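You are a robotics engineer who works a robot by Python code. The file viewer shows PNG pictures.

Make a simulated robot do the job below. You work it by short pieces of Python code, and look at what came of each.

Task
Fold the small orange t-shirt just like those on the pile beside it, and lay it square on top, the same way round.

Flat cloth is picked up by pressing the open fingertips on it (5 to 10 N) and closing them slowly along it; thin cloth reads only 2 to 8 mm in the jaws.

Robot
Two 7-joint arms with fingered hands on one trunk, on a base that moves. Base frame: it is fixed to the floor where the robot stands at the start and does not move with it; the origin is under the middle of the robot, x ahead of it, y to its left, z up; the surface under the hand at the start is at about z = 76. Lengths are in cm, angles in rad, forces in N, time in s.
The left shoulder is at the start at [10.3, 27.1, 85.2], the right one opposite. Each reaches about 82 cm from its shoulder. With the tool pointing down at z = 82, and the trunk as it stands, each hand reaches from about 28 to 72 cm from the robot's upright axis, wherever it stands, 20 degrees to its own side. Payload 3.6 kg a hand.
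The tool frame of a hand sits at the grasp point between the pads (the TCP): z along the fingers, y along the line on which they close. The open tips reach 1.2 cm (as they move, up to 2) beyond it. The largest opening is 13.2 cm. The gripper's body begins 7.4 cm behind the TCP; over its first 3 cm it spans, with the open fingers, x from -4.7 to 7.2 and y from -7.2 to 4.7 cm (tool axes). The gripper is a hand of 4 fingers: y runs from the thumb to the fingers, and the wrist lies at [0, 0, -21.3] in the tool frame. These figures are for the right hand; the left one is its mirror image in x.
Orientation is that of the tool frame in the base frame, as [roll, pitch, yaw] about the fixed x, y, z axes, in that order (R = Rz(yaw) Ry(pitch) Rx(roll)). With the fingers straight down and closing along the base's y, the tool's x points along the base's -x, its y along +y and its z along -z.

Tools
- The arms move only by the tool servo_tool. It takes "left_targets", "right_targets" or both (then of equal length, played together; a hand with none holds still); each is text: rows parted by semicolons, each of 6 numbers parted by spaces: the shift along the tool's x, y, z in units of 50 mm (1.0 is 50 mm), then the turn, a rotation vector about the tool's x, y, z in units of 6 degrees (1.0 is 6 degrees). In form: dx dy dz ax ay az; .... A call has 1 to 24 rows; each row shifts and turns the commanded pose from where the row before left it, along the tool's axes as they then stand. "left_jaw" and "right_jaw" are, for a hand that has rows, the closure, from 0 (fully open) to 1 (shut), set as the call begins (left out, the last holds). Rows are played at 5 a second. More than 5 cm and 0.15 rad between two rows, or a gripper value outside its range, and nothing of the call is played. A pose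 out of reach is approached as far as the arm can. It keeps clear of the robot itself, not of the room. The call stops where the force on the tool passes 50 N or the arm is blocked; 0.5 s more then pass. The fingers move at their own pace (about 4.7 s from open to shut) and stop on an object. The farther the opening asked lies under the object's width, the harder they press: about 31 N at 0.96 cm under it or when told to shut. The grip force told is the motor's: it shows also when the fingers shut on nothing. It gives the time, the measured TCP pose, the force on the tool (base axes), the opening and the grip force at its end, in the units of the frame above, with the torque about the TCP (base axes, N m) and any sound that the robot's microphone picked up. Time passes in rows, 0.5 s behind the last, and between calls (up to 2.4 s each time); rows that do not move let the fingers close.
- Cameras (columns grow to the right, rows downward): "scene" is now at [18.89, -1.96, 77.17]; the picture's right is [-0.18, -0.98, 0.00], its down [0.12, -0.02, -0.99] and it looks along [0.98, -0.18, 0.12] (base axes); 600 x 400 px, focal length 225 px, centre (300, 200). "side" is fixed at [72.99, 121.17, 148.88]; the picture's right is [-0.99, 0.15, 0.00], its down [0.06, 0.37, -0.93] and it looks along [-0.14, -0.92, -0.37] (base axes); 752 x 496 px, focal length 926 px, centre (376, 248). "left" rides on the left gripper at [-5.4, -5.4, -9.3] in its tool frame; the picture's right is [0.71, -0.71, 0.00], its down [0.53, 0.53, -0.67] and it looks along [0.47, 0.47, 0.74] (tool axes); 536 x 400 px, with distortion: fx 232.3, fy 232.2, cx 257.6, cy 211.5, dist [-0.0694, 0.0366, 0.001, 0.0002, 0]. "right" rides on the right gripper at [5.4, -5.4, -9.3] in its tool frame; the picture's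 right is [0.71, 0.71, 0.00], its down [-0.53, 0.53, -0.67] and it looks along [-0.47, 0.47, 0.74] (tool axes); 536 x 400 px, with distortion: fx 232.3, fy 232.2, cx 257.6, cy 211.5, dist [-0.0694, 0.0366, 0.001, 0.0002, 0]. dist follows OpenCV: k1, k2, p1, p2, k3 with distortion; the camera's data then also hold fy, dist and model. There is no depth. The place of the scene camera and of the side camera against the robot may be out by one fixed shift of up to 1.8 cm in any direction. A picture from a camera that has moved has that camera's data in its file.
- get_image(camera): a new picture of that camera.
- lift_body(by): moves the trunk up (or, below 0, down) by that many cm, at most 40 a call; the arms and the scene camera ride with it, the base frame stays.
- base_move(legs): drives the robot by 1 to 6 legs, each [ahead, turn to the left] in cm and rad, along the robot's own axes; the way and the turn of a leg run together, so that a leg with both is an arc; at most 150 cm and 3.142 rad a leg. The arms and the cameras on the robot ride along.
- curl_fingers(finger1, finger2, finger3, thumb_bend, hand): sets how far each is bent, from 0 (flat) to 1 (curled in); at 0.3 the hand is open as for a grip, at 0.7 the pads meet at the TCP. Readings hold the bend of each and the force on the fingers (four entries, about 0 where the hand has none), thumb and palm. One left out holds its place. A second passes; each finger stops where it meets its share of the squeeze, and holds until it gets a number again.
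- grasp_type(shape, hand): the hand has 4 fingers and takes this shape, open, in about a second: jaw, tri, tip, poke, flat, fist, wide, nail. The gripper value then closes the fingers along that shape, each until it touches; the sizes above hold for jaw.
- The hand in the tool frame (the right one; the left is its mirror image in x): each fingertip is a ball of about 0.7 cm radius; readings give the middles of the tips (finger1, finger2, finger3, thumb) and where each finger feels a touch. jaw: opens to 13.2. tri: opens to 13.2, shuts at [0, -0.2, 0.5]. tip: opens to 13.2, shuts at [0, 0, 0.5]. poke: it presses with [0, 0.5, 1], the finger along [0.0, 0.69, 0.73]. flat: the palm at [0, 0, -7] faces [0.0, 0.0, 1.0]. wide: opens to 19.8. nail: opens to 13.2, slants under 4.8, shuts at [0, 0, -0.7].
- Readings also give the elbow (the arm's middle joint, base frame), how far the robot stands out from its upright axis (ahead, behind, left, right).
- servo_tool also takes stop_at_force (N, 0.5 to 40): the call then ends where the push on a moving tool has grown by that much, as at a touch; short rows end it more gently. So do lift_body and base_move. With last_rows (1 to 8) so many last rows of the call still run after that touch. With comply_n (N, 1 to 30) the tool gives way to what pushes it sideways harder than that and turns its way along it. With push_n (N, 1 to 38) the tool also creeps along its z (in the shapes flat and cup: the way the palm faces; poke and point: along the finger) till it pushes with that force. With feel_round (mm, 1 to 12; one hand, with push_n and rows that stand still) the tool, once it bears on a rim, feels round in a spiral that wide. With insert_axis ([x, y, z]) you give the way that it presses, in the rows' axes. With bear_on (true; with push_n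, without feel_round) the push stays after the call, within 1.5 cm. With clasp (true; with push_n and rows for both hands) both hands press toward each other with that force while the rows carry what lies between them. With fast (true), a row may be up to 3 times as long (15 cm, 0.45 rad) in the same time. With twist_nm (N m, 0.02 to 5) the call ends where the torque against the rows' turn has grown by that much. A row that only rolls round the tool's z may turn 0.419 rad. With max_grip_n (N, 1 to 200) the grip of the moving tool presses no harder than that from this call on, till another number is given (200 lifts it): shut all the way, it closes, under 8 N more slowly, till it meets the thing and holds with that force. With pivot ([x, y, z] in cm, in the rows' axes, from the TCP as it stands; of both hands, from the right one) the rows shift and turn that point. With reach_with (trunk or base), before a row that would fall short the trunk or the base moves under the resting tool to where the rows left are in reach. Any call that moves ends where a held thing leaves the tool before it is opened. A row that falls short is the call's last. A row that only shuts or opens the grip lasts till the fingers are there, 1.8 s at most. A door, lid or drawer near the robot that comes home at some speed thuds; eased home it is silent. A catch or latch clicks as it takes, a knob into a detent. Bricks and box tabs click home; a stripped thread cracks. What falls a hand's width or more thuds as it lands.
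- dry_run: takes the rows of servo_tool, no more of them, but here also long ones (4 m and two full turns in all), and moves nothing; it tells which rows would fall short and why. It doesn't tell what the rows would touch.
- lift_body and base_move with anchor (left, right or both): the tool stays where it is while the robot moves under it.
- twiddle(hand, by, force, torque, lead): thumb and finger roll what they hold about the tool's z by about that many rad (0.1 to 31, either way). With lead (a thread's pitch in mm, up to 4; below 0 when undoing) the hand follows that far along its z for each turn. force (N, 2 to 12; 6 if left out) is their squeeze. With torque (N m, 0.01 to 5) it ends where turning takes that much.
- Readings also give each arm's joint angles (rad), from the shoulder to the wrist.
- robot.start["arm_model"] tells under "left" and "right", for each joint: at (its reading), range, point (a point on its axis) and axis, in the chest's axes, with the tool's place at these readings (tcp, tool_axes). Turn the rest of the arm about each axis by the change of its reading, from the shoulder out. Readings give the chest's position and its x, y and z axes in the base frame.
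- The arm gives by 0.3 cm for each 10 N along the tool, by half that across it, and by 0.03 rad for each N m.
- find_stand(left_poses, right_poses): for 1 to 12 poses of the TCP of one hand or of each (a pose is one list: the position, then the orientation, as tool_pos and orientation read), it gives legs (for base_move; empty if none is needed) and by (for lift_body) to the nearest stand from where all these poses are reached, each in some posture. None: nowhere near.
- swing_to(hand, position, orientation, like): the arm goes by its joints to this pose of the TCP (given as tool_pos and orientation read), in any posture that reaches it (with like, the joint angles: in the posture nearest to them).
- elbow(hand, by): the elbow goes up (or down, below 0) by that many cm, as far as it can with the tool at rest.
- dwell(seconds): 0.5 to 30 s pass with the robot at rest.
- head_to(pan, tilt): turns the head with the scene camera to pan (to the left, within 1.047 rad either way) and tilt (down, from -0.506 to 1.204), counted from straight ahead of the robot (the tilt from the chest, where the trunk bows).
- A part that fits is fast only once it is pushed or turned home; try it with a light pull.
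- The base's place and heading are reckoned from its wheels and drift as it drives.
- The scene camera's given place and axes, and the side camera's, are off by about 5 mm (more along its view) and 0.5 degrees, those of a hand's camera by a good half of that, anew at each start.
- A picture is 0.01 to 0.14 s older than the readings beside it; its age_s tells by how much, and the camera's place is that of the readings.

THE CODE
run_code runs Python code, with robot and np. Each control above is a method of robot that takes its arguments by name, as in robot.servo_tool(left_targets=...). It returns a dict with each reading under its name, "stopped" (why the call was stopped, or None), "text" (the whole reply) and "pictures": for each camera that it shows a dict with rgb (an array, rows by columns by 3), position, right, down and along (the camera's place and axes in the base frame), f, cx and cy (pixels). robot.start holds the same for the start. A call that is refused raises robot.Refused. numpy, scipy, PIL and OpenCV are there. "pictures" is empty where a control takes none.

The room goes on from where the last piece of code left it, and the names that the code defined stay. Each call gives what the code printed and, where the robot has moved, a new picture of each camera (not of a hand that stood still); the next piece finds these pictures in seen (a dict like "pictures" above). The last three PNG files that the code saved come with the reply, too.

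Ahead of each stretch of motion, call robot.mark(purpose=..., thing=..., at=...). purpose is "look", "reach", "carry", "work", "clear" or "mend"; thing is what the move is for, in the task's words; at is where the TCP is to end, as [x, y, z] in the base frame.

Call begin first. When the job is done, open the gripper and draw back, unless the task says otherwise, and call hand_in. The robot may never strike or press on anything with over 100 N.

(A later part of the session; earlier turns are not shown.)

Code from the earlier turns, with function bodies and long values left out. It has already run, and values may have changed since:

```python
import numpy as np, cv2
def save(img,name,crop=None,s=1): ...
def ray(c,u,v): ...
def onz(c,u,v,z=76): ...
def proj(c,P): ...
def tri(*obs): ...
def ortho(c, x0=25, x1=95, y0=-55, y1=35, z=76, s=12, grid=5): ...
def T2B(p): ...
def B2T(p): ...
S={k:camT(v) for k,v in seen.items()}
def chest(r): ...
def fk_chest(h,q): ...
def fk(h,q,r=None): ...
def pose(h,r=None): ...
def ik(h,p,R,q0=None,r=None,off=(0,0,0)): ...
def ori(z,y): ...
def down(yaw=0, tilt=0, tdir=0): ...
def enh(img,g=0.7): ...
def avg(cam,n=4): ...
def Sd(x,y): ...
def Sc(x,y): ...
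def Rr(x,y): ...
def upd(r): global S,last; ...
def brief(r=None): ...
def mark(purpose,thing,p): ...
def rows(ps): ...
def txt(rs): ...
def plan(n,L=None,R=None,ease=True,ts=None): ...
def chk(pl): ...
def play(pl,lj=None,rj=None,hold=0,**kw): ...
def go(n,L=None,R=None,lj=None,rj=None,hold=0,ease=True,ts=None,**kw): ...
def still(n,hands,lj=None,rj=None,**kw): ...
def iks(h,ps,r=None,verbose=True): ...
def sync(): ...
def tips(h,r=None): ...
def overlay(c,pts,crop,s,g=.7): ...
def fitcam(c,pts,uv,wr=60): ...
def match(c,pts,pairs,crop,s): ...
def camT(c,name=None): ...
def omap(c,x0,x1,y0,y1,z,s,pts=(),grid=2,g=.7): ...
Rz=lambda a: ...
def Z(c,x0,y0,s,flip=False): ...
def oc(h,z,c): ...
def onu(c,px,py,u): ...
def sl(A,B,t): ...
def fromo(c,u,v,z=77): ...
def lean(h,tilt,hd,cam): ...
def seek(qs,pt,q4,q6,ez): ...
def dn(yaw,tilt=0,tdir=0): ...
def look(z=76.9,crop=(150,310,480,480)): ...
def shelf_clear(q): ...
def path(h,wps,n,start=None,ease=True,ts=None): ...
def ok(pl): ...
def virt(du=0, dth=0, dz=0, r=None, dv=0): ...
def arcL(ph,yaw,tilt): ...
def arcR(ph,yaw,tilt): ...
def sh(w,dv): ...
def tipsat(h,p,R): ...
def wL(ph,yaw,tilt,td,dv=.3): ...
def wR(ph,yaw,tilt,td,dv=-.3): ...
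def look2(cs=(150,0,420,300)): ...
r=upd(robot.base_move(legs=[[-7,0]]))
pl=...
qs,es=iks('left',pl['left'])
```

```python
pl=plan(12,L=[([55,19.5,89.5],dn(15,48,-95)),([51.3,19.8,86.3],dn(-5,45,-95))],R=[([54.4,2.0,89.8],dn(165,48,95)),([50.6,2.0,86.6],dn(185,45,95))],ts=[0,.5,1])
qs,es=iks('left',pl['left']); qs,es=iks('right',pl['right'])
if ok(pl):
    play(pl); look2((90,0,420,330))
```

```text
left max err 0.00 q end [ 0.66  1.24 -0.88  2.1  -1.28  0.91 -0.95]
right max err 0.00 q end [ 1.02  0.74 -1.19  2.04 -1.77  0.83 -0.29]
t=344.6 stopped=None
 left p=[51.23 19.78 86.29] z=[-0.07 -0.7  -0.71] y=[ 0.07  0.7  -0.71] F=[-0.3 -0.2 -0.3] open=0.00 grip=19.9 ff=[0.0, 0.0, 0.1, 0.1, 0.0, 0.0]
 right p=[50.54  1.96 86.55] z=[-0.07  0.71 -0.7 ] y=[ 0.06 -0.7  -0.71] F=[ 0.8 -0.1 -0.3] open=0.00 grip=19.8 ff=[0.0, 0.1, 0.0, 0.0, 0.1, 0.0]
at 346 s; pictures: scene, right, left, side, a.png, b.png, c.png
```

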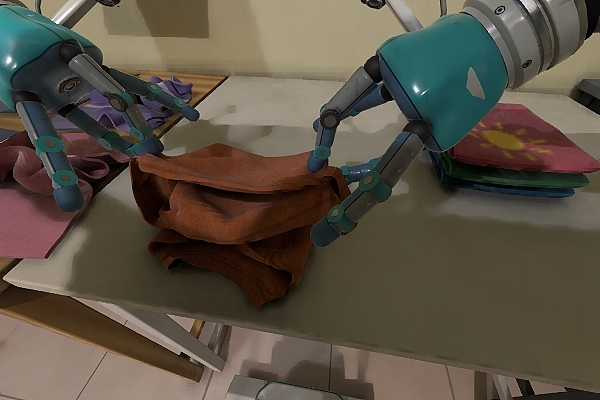

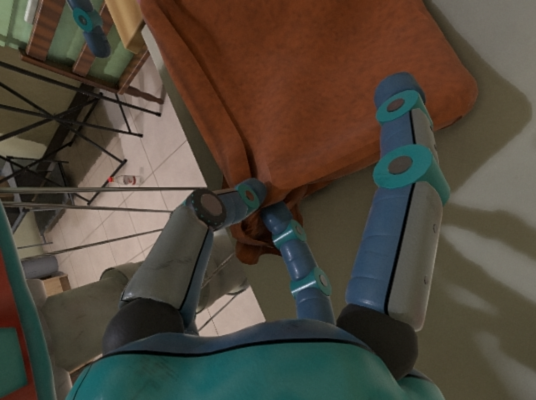

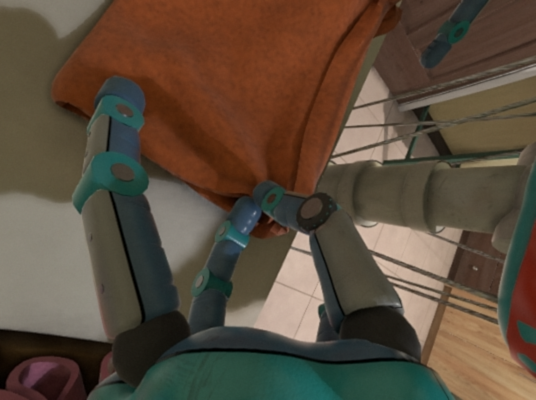

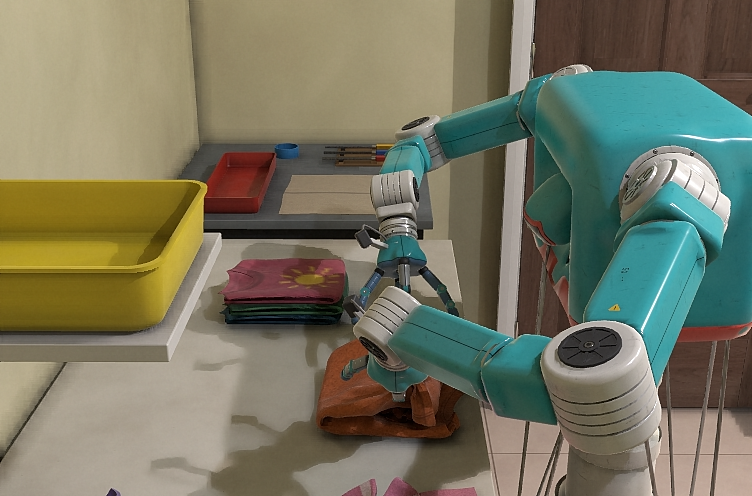

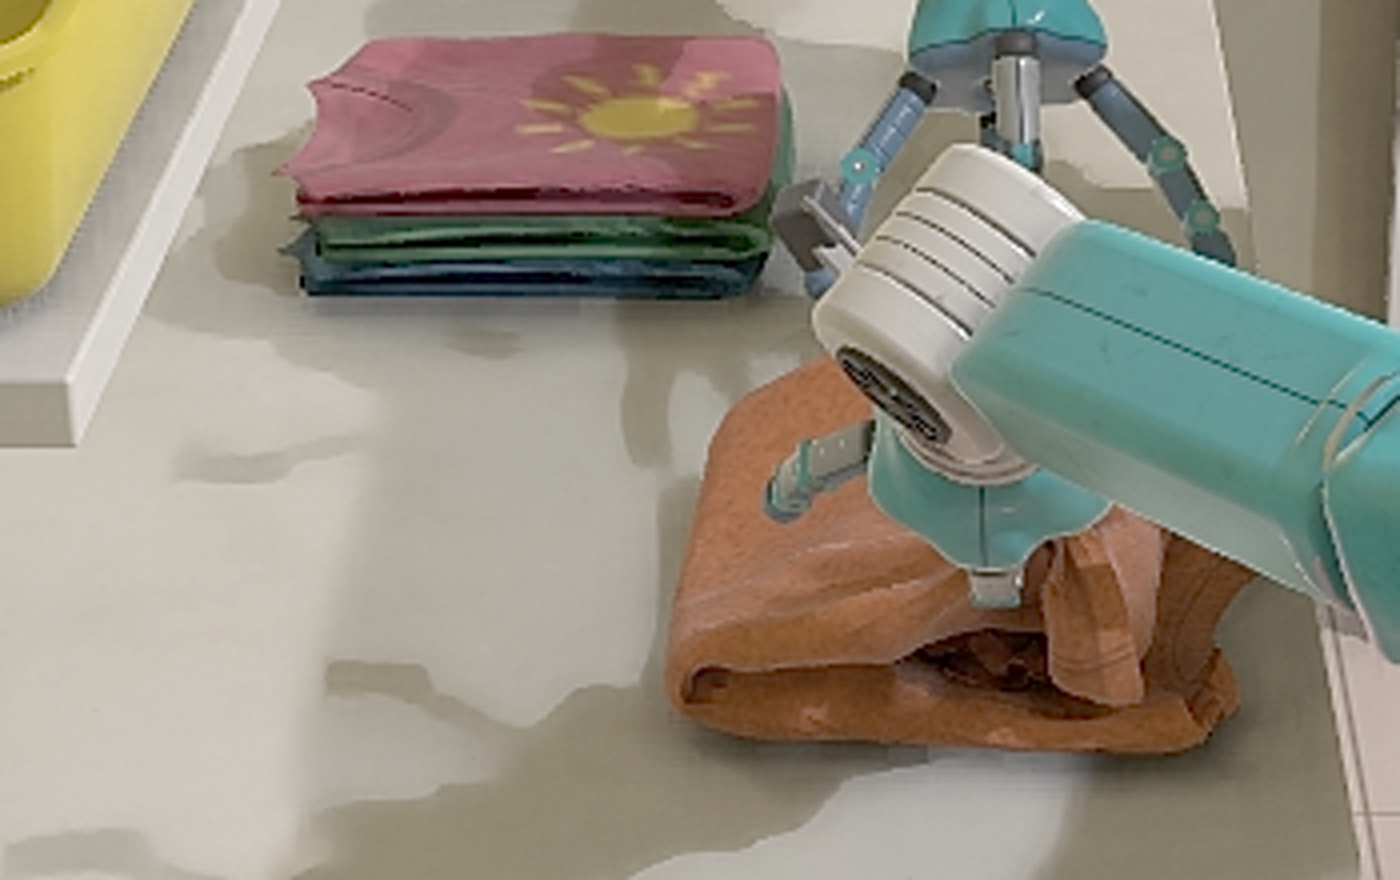

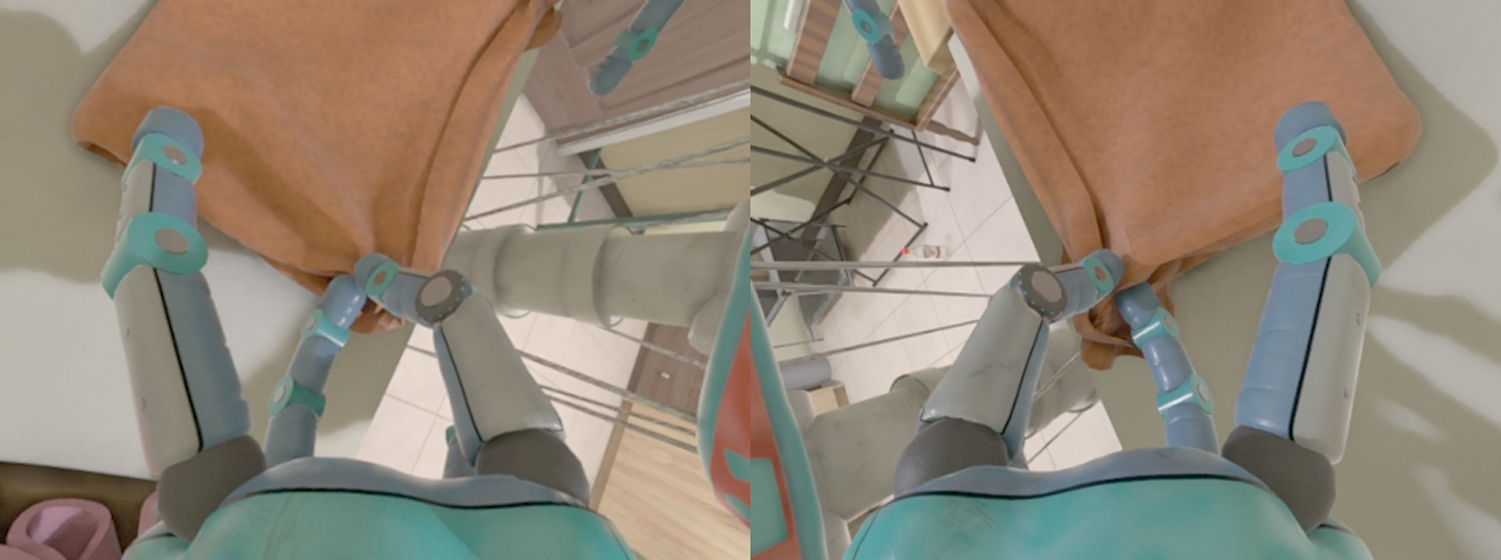

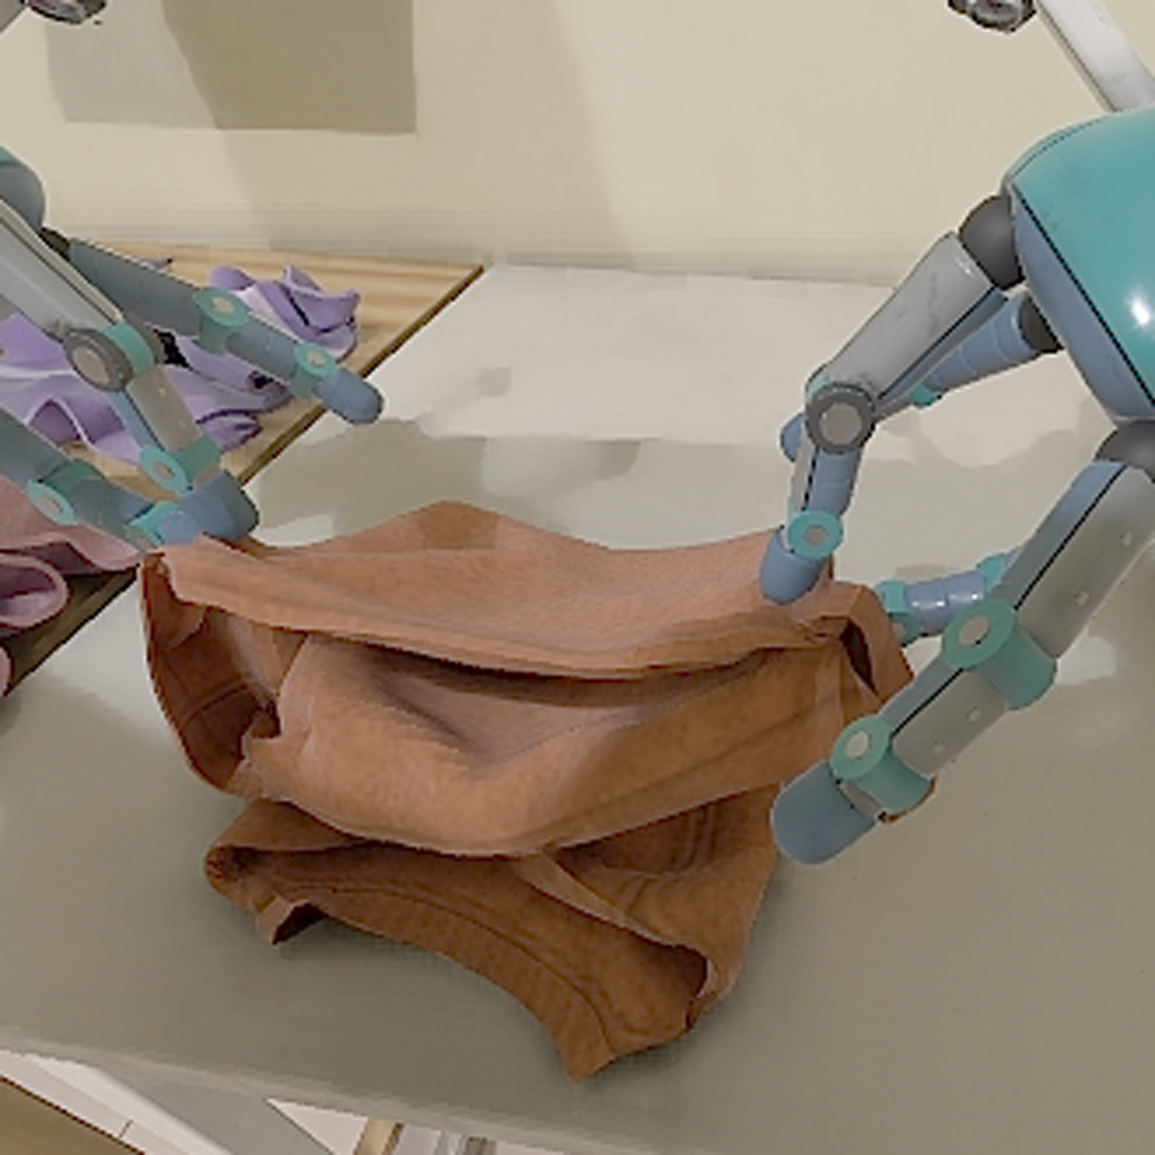

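```python
A=Z(S['scene'],90,0,3.5);C=Z(S['side'],150,250,4)
print('left flap corner',tri(A(235,795),C(1125,703)))
print('fold L', onz(*C(668,680),77.8))
Lc=Z(S['left'],0,0,1.4); Rc=Z(S['right'],-536,0,1.4)
print('fold L2',tri(Lc(75,135),C(668,680)))
print('fold R',onz(*Rc(1420,120),78))
print('right flap',tri(A(890,818),Rc(1100,368)),tri(A(935,790),Rc(1140,345)))
save(enh(S['right']['rgb'],.45),'a.png',(170,130,370,300),5)
save(enh(S['left']['rgb'],.45),'b.png',(160,130,360,300),5)
save(enh(S['scene']['rgb'],.45),'c.png',(110,130,390,320),4.5)
```

```text
left flap corner (array([46.52, 19.83, 77.95]), [0.02, 0.02])
fold L [62.90715308 17.93061246 77.8       ]
fold L2 (array([62.71, 19.24, 78.59]), [0.09, 0.09])
fold R [62.89130744  2.8029247  78.        ]
right flap (array([45.45, -0.76, 82.52]), [0.05, 0.05]) (array([47.53, -1.35, 81.38]), [0.74, 0.74])
at 346 s; pictures: a.png, b.png, c.png
```

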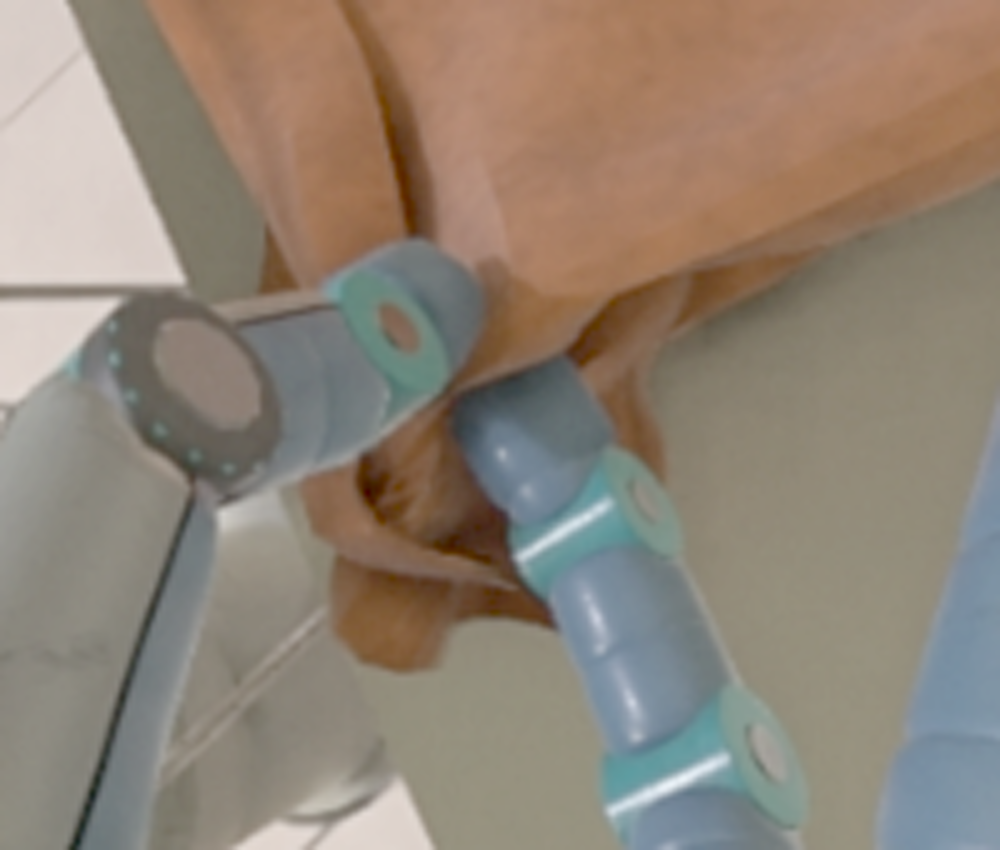

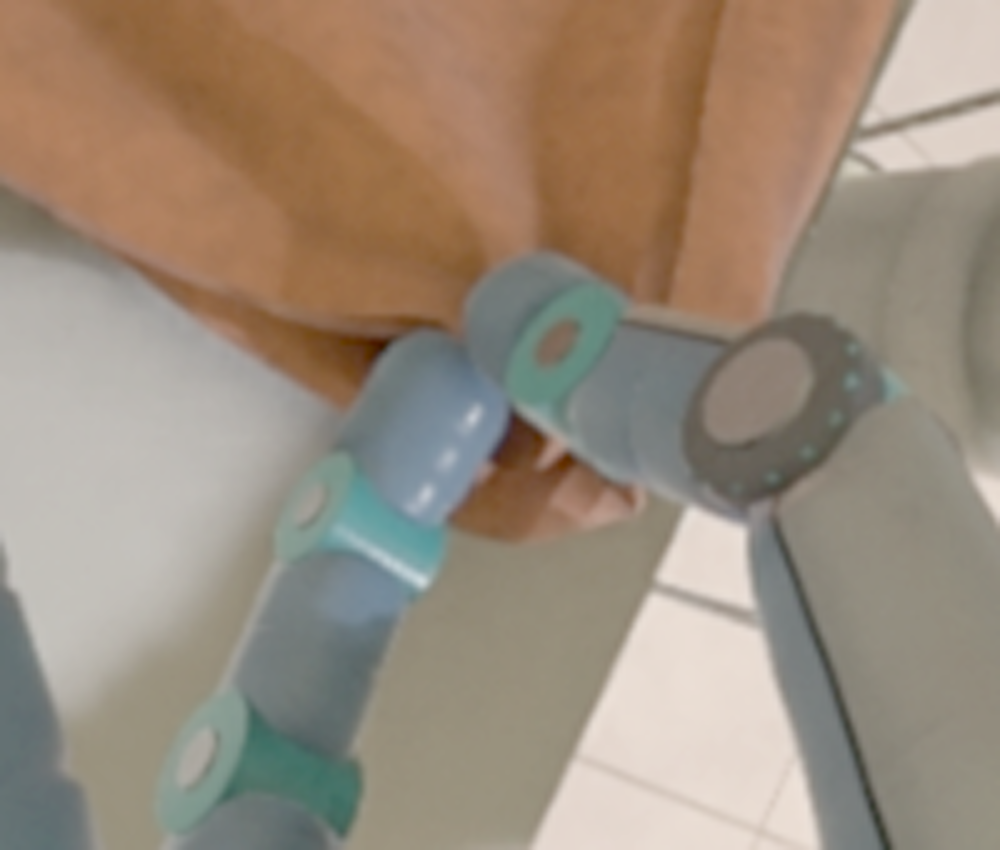

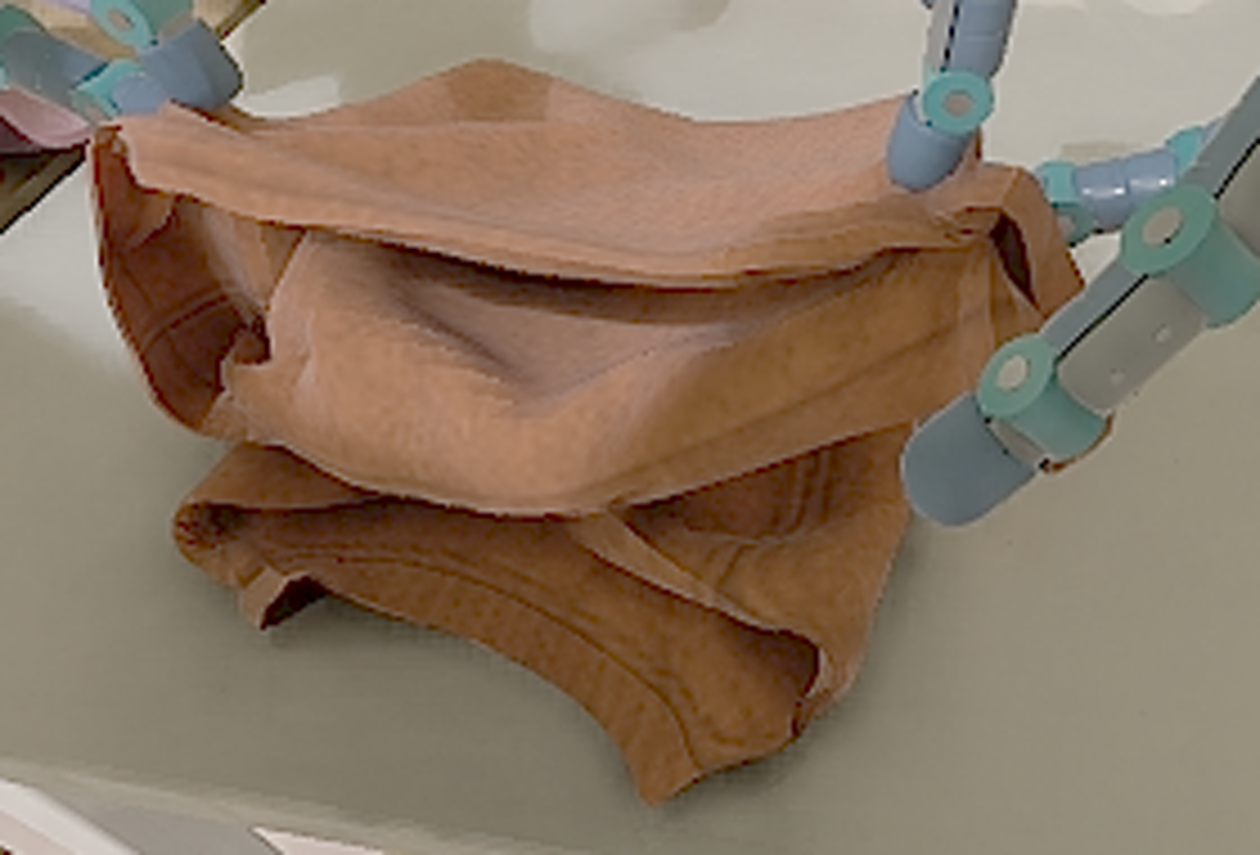

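```python
pl=plan(11,L=[([52.6,18.6,87.2],dn(25,48,-95)),([53.6,17.4,86.2],dn(58,50,-92))],R=[([51.9,3.3,87.4],dn(155,48,95)),([52.9,4.6,86.4],dn(120,50,92))],ts=[0,.5,1])
print([round(float(np.min(np.linalg.norm(tipsat('left',*a)[:,None]-tipsat('right',*b)[None],axis=2))),1) for a,b in zip(pl['left'],pl['right'])])
print(tipsat('left',*pl['left'][-1]).round(1),tipsat('right',*pl['right'][-1]).round(1))
if ok(pl):
    mark('work','hem of the orange t-shirt',[47.0,2.4,80.2])
    play(pl); look2((90,20,420,330))
```

```text
[16.0, 16.2, 15.8, 15.2, 13.5, 11.7, 9.9, 8.2, 6.7, 5.5, 4.5, 3.8]
[[57.5 21.2 80.9]
 [52.8 17.3 85.5]
 [49.3 12.9 91.5]
 [53.9 16.8 86. ]] [[56.6  0.7 81.1]
 [52.1  4.7 85.7]
 [49.3  9.1 91.2]
 [53.1  5.2 86.1]]
t=351.2 stopped=None
 left p=[53.62 17.46 86.21] z=[-0.03 -0.77 -0.64] y=[-0.86  0.35 -0.38] F=[-0.5  0.1 -0.3] open=0.00 grip=20.0 ff=[0.0, 0.0, 0.1, 0.0, 0.1, 0.0]
 right p=[52.89  4.54 86.42] z=[-0.02  0.76 -0.64] y=[-0.87 -0.33 -0.36] F=[ 0.9  0.1 -0.4] open=0.00 grip=19.9 ff=[0.0, 0.0, 0.0, 0.0, 0.0, 0.1]
at 351 s; pictures: scene, right, left, side, a.png, b.png, c.png
```

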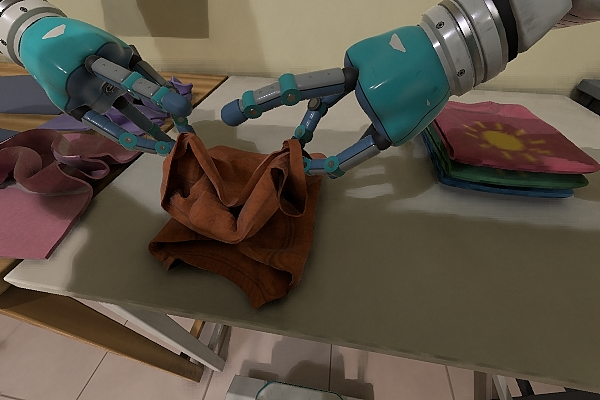

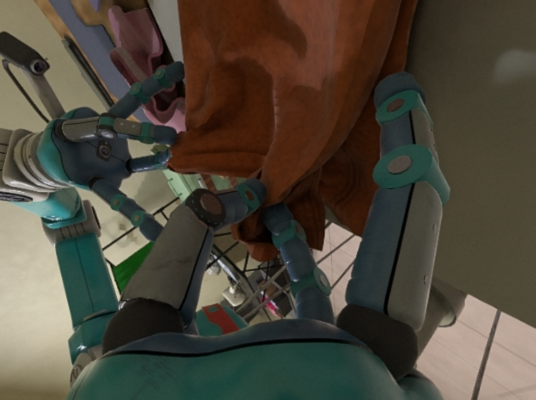

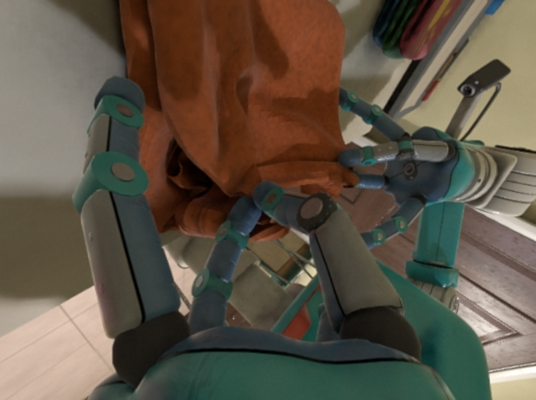

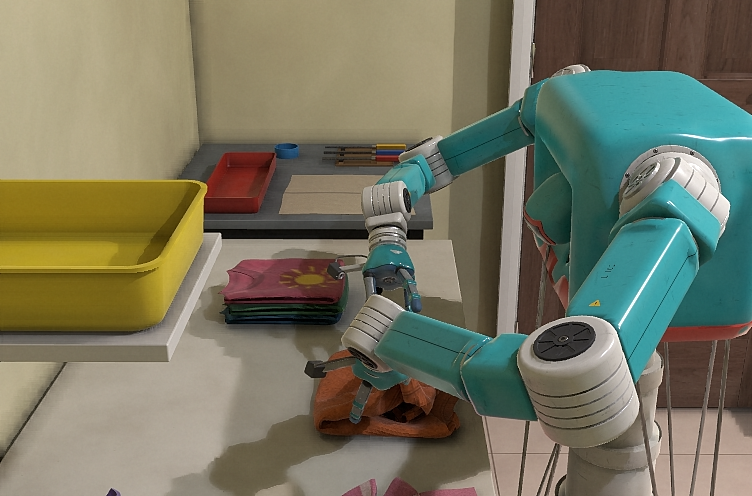

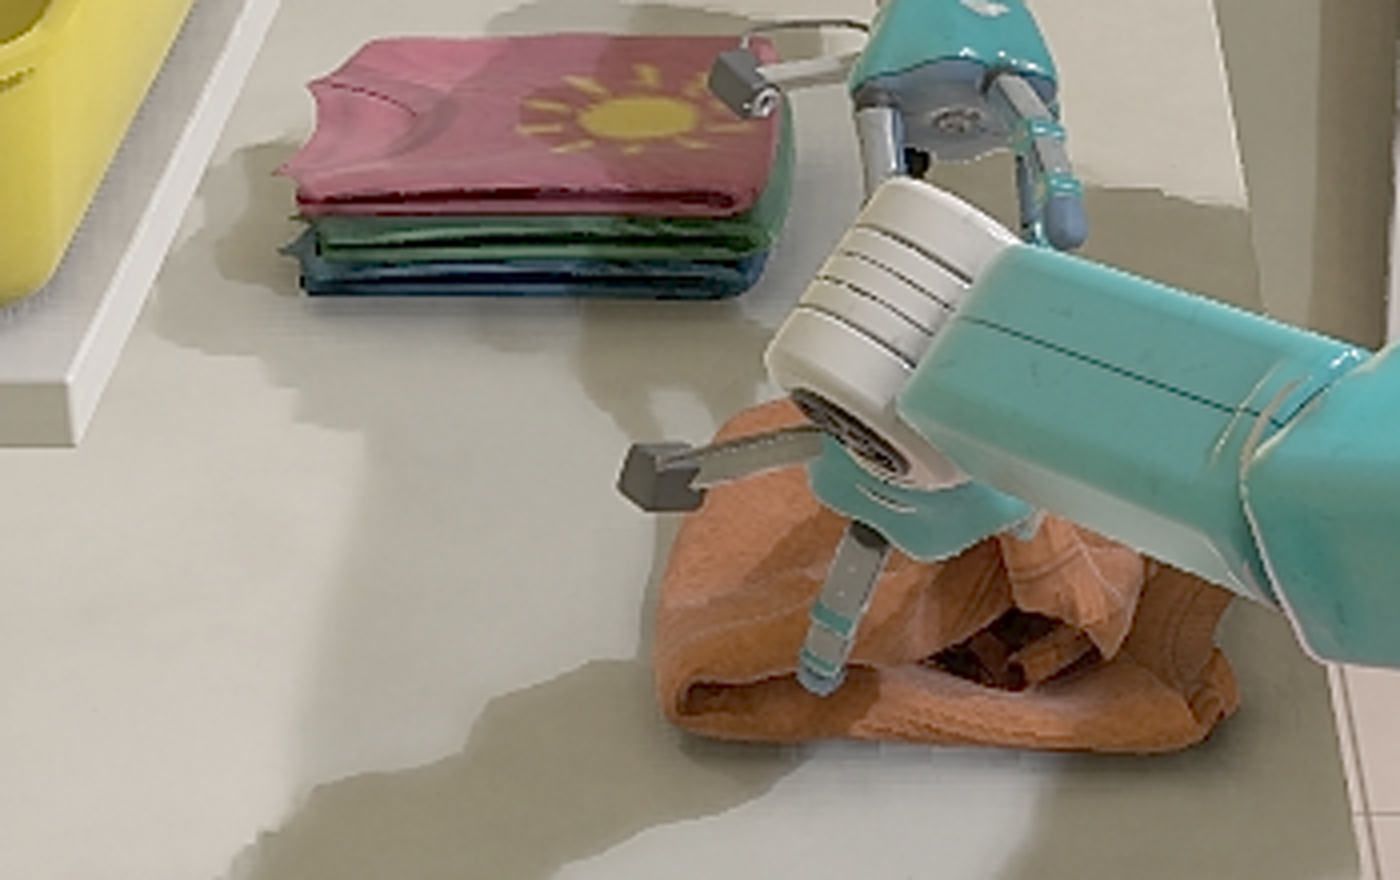

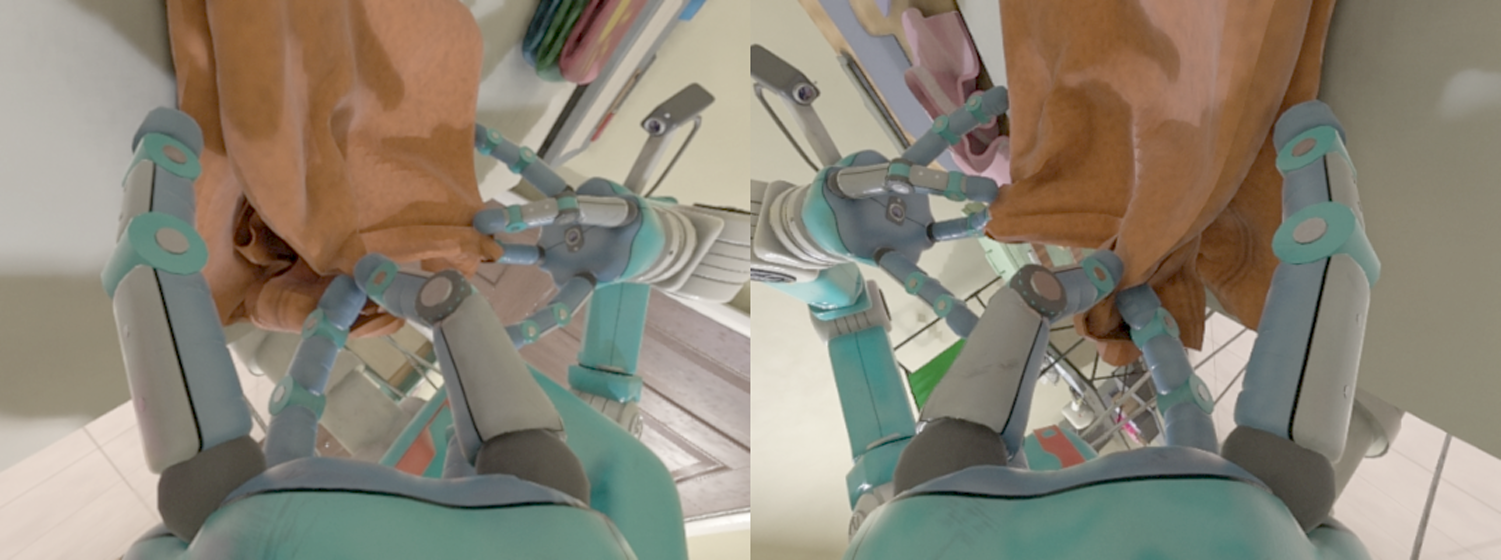

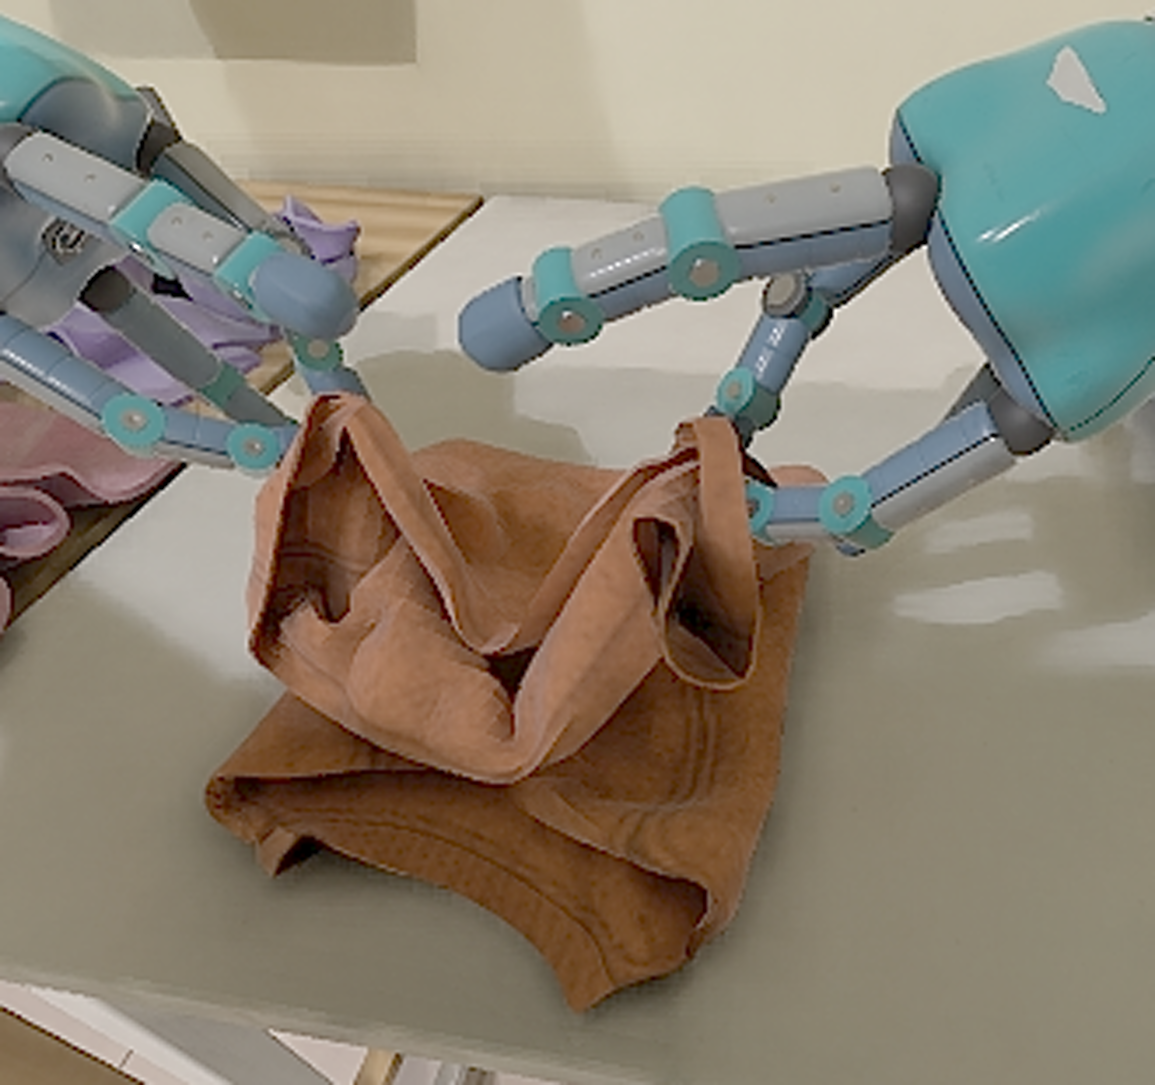

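```python
def oL(p,t=50): return dn(180-p,t,-92)
def oR(p,t=50): return dn(p,t,92)
pl=plan(15,L=[([52.5,14.9,85.6],oL(136)),([51.5,15.3,83.3],oL(142)),([50.3,17.7,82.2],oL(150))],R=[([52.3,4.0,86.3],oR(132)),([51.4,5.2,85.5],oR(140)),([50.3,7.0,83.0],oR(148))],ts=[0,1/3,2/3,1])
print([round(float(np.min(np.linalg.norm(tipsat('left',*a)[:,None]-tipsat('right',*b)[None],axis=2))),1) for a,b in zip(pl['left'],pl['right'])])
print(tipsat('left',*pl['left'][-1]).round(1),tipsat('right',*pl['right'][-1]).round(1))
if ok(pl):
    play(pl); look2((90,60,420,330))
```

```text
[3.9, 3.7, 3.5, 3.3, 3.2, 3.3, 3.6, 3.7, 3.9, 4.0, 4.1, 4.3, 4.5, 4.8, 5.1, 5.3]
[[56.8 19.8 78.9]
 [49.8 17.8 81.2]
 [43.2 15.1 85.4]
 [50.4 17.  82.1]] [[56.6  4.8 79.5]
 [49.8  6.8 82. ]
 [44.   9.8 86. ]
 [50.4  7.6 82.8]]
t=354.7 stopped=None
 left p=[50.31 17.71 82.18] z=[-0.03 -0.76 -0.65] y=[-0.51  0.57 -0.65] F=[-0.3 -0.  -0.2] open=0.00 grip=20.1 ff=[0.1, 0.0, 0.0, 0.0, 0.0, 0.1]
 right p=[50.24  7.01 83.05] z=[-0.03  0.77 -0.64] y=[-0.54 -0.55 -0.63] F=[ 0.9 -0.3 -0.4] open=0.00 grip=20.1 ff=[0.1, 0.1, 0.0, 0.0, 0.0, 0.0]
at 356 s; pictures: scene, right, left, side, a.png, b.png, c.png
```

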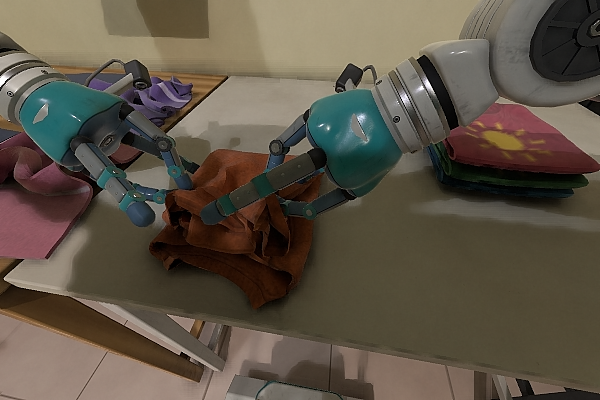

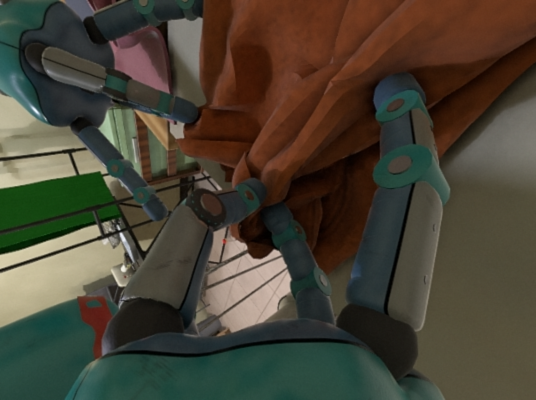

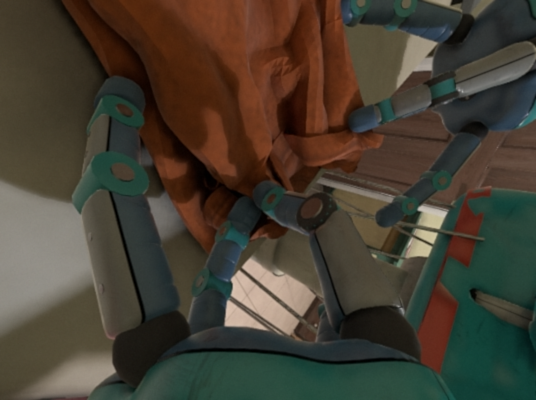

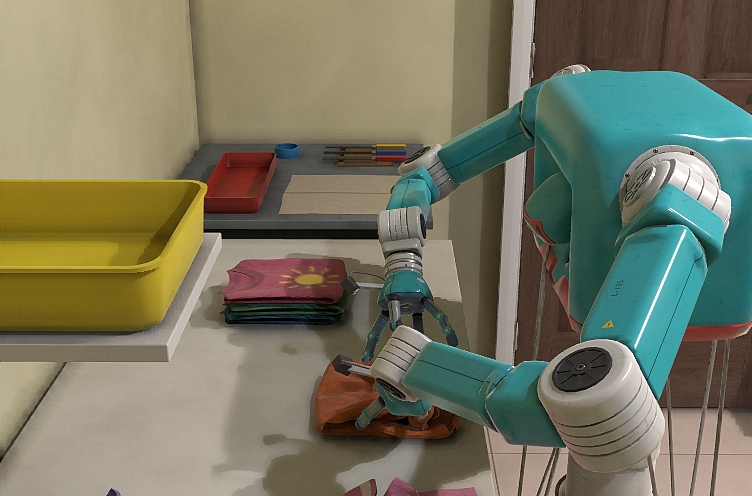

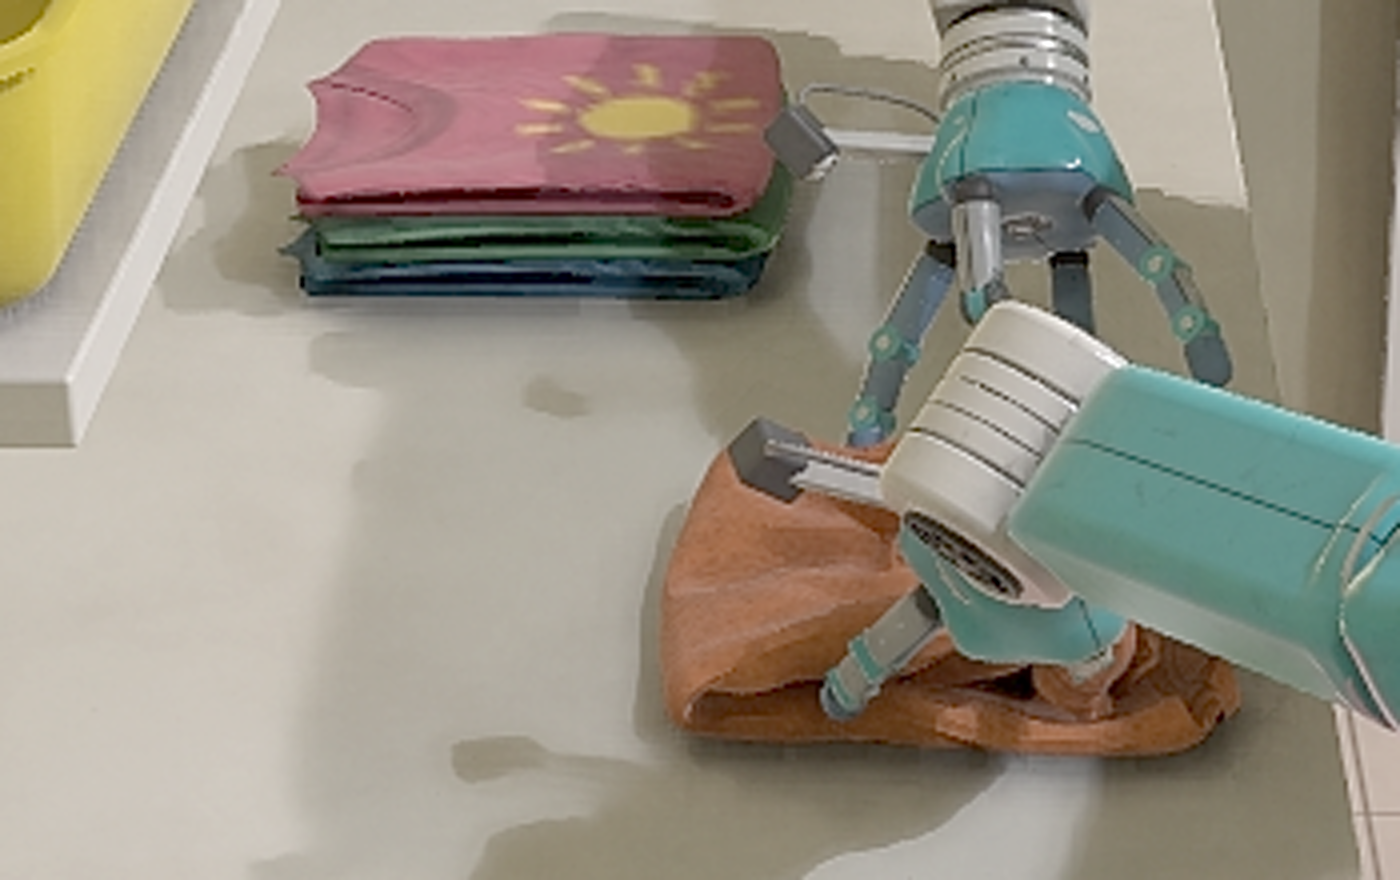

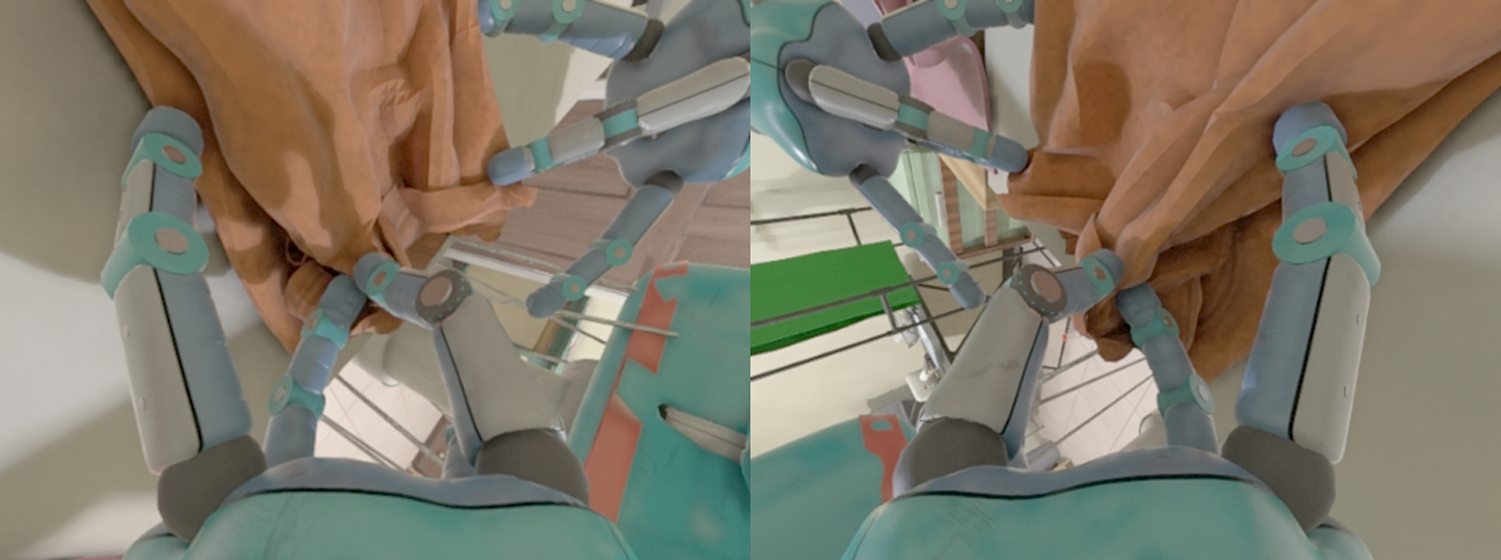

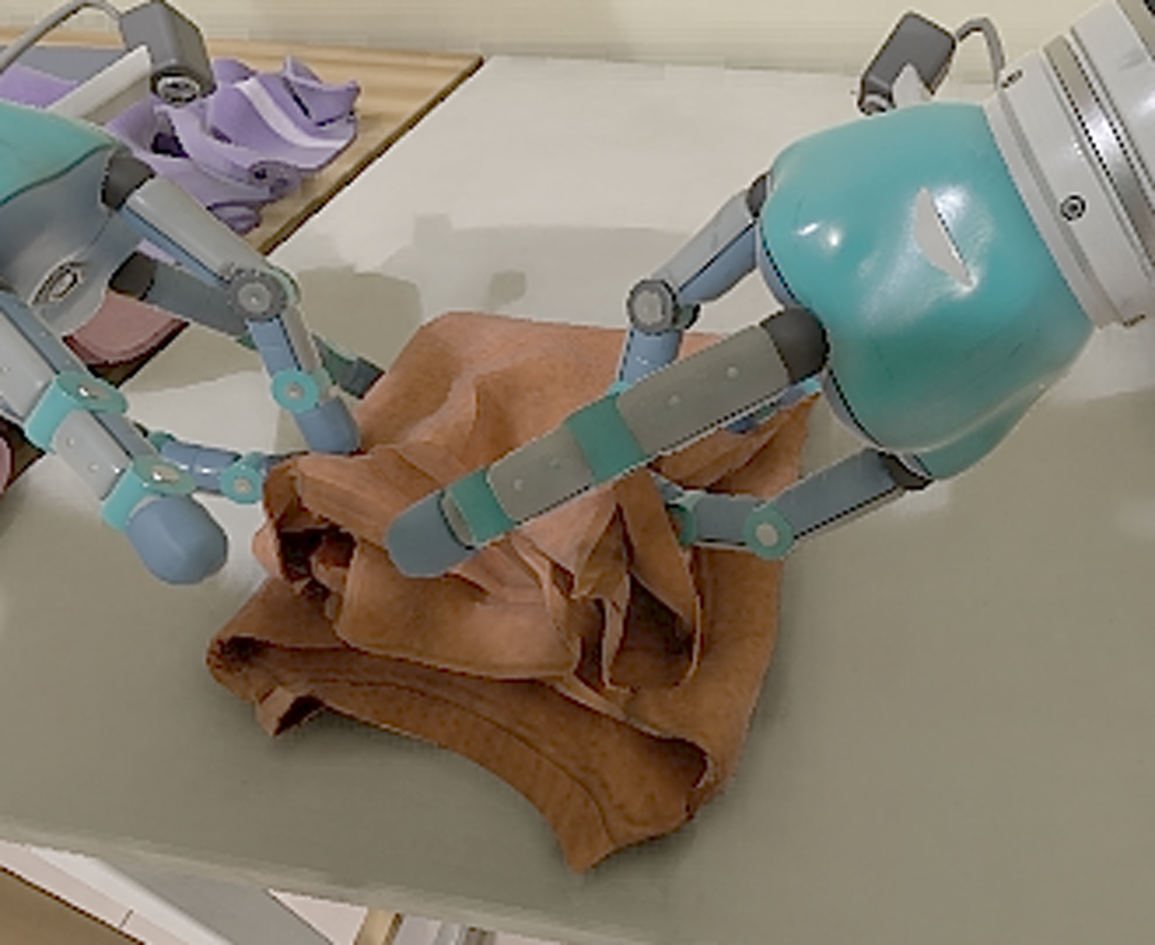

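```python
pl=plan(12,L=[([49.3,19.2,81.7],oL(162)),([48.2,20.1,80.8],oL(178,48))],R=[([49.1,4.0,82.0],oR(158)),([47.5,1.9,81.0],oR(176,48))],ts=[0,.5,1])
print(tipsat('left',*pl['left'][-1]).round(1),tipsat('right',*pl['right'][-1]).round(1))
if ok(pl):
    play(pl); look2((90,60,420,330))
```

```text
[[55.8 20.  80.2]
 [48.2 20.3 79.7]
 [40.  19.9 81.1]
 [48.2 19.4 80.7]] [[55.   1.9 80.2]
 [47.4  1.6 79.9]
 [40.   2.5 81.4]
 [47.5  2.6 80.8]]
t=361.2 stopped=None
 left p=[48.25 20.09 80.82] z=[-0.02 -0.74 -0.67] y=[-0.05  0.67 -0.74] F=[-0.3  0.1 -0.5] open=0.00 grip=20.1 ff=[0.0, 0.1, 0.1, 0.0, 0.1, 0.0]
 right p=[47.54  1.91 80.98] z=[-0.02  0.74 -0.67] y=[-0.08 -0.67 -0.74] F=[ 1.2  0.4 -0.3] open=0.00 grip=20.1 ff=[0.0, 0.0, 0.1, 0.0, 0.1, 0.0]
at 362 s; pictures: scene, right, left, side, a.png, b.png, c.png
```

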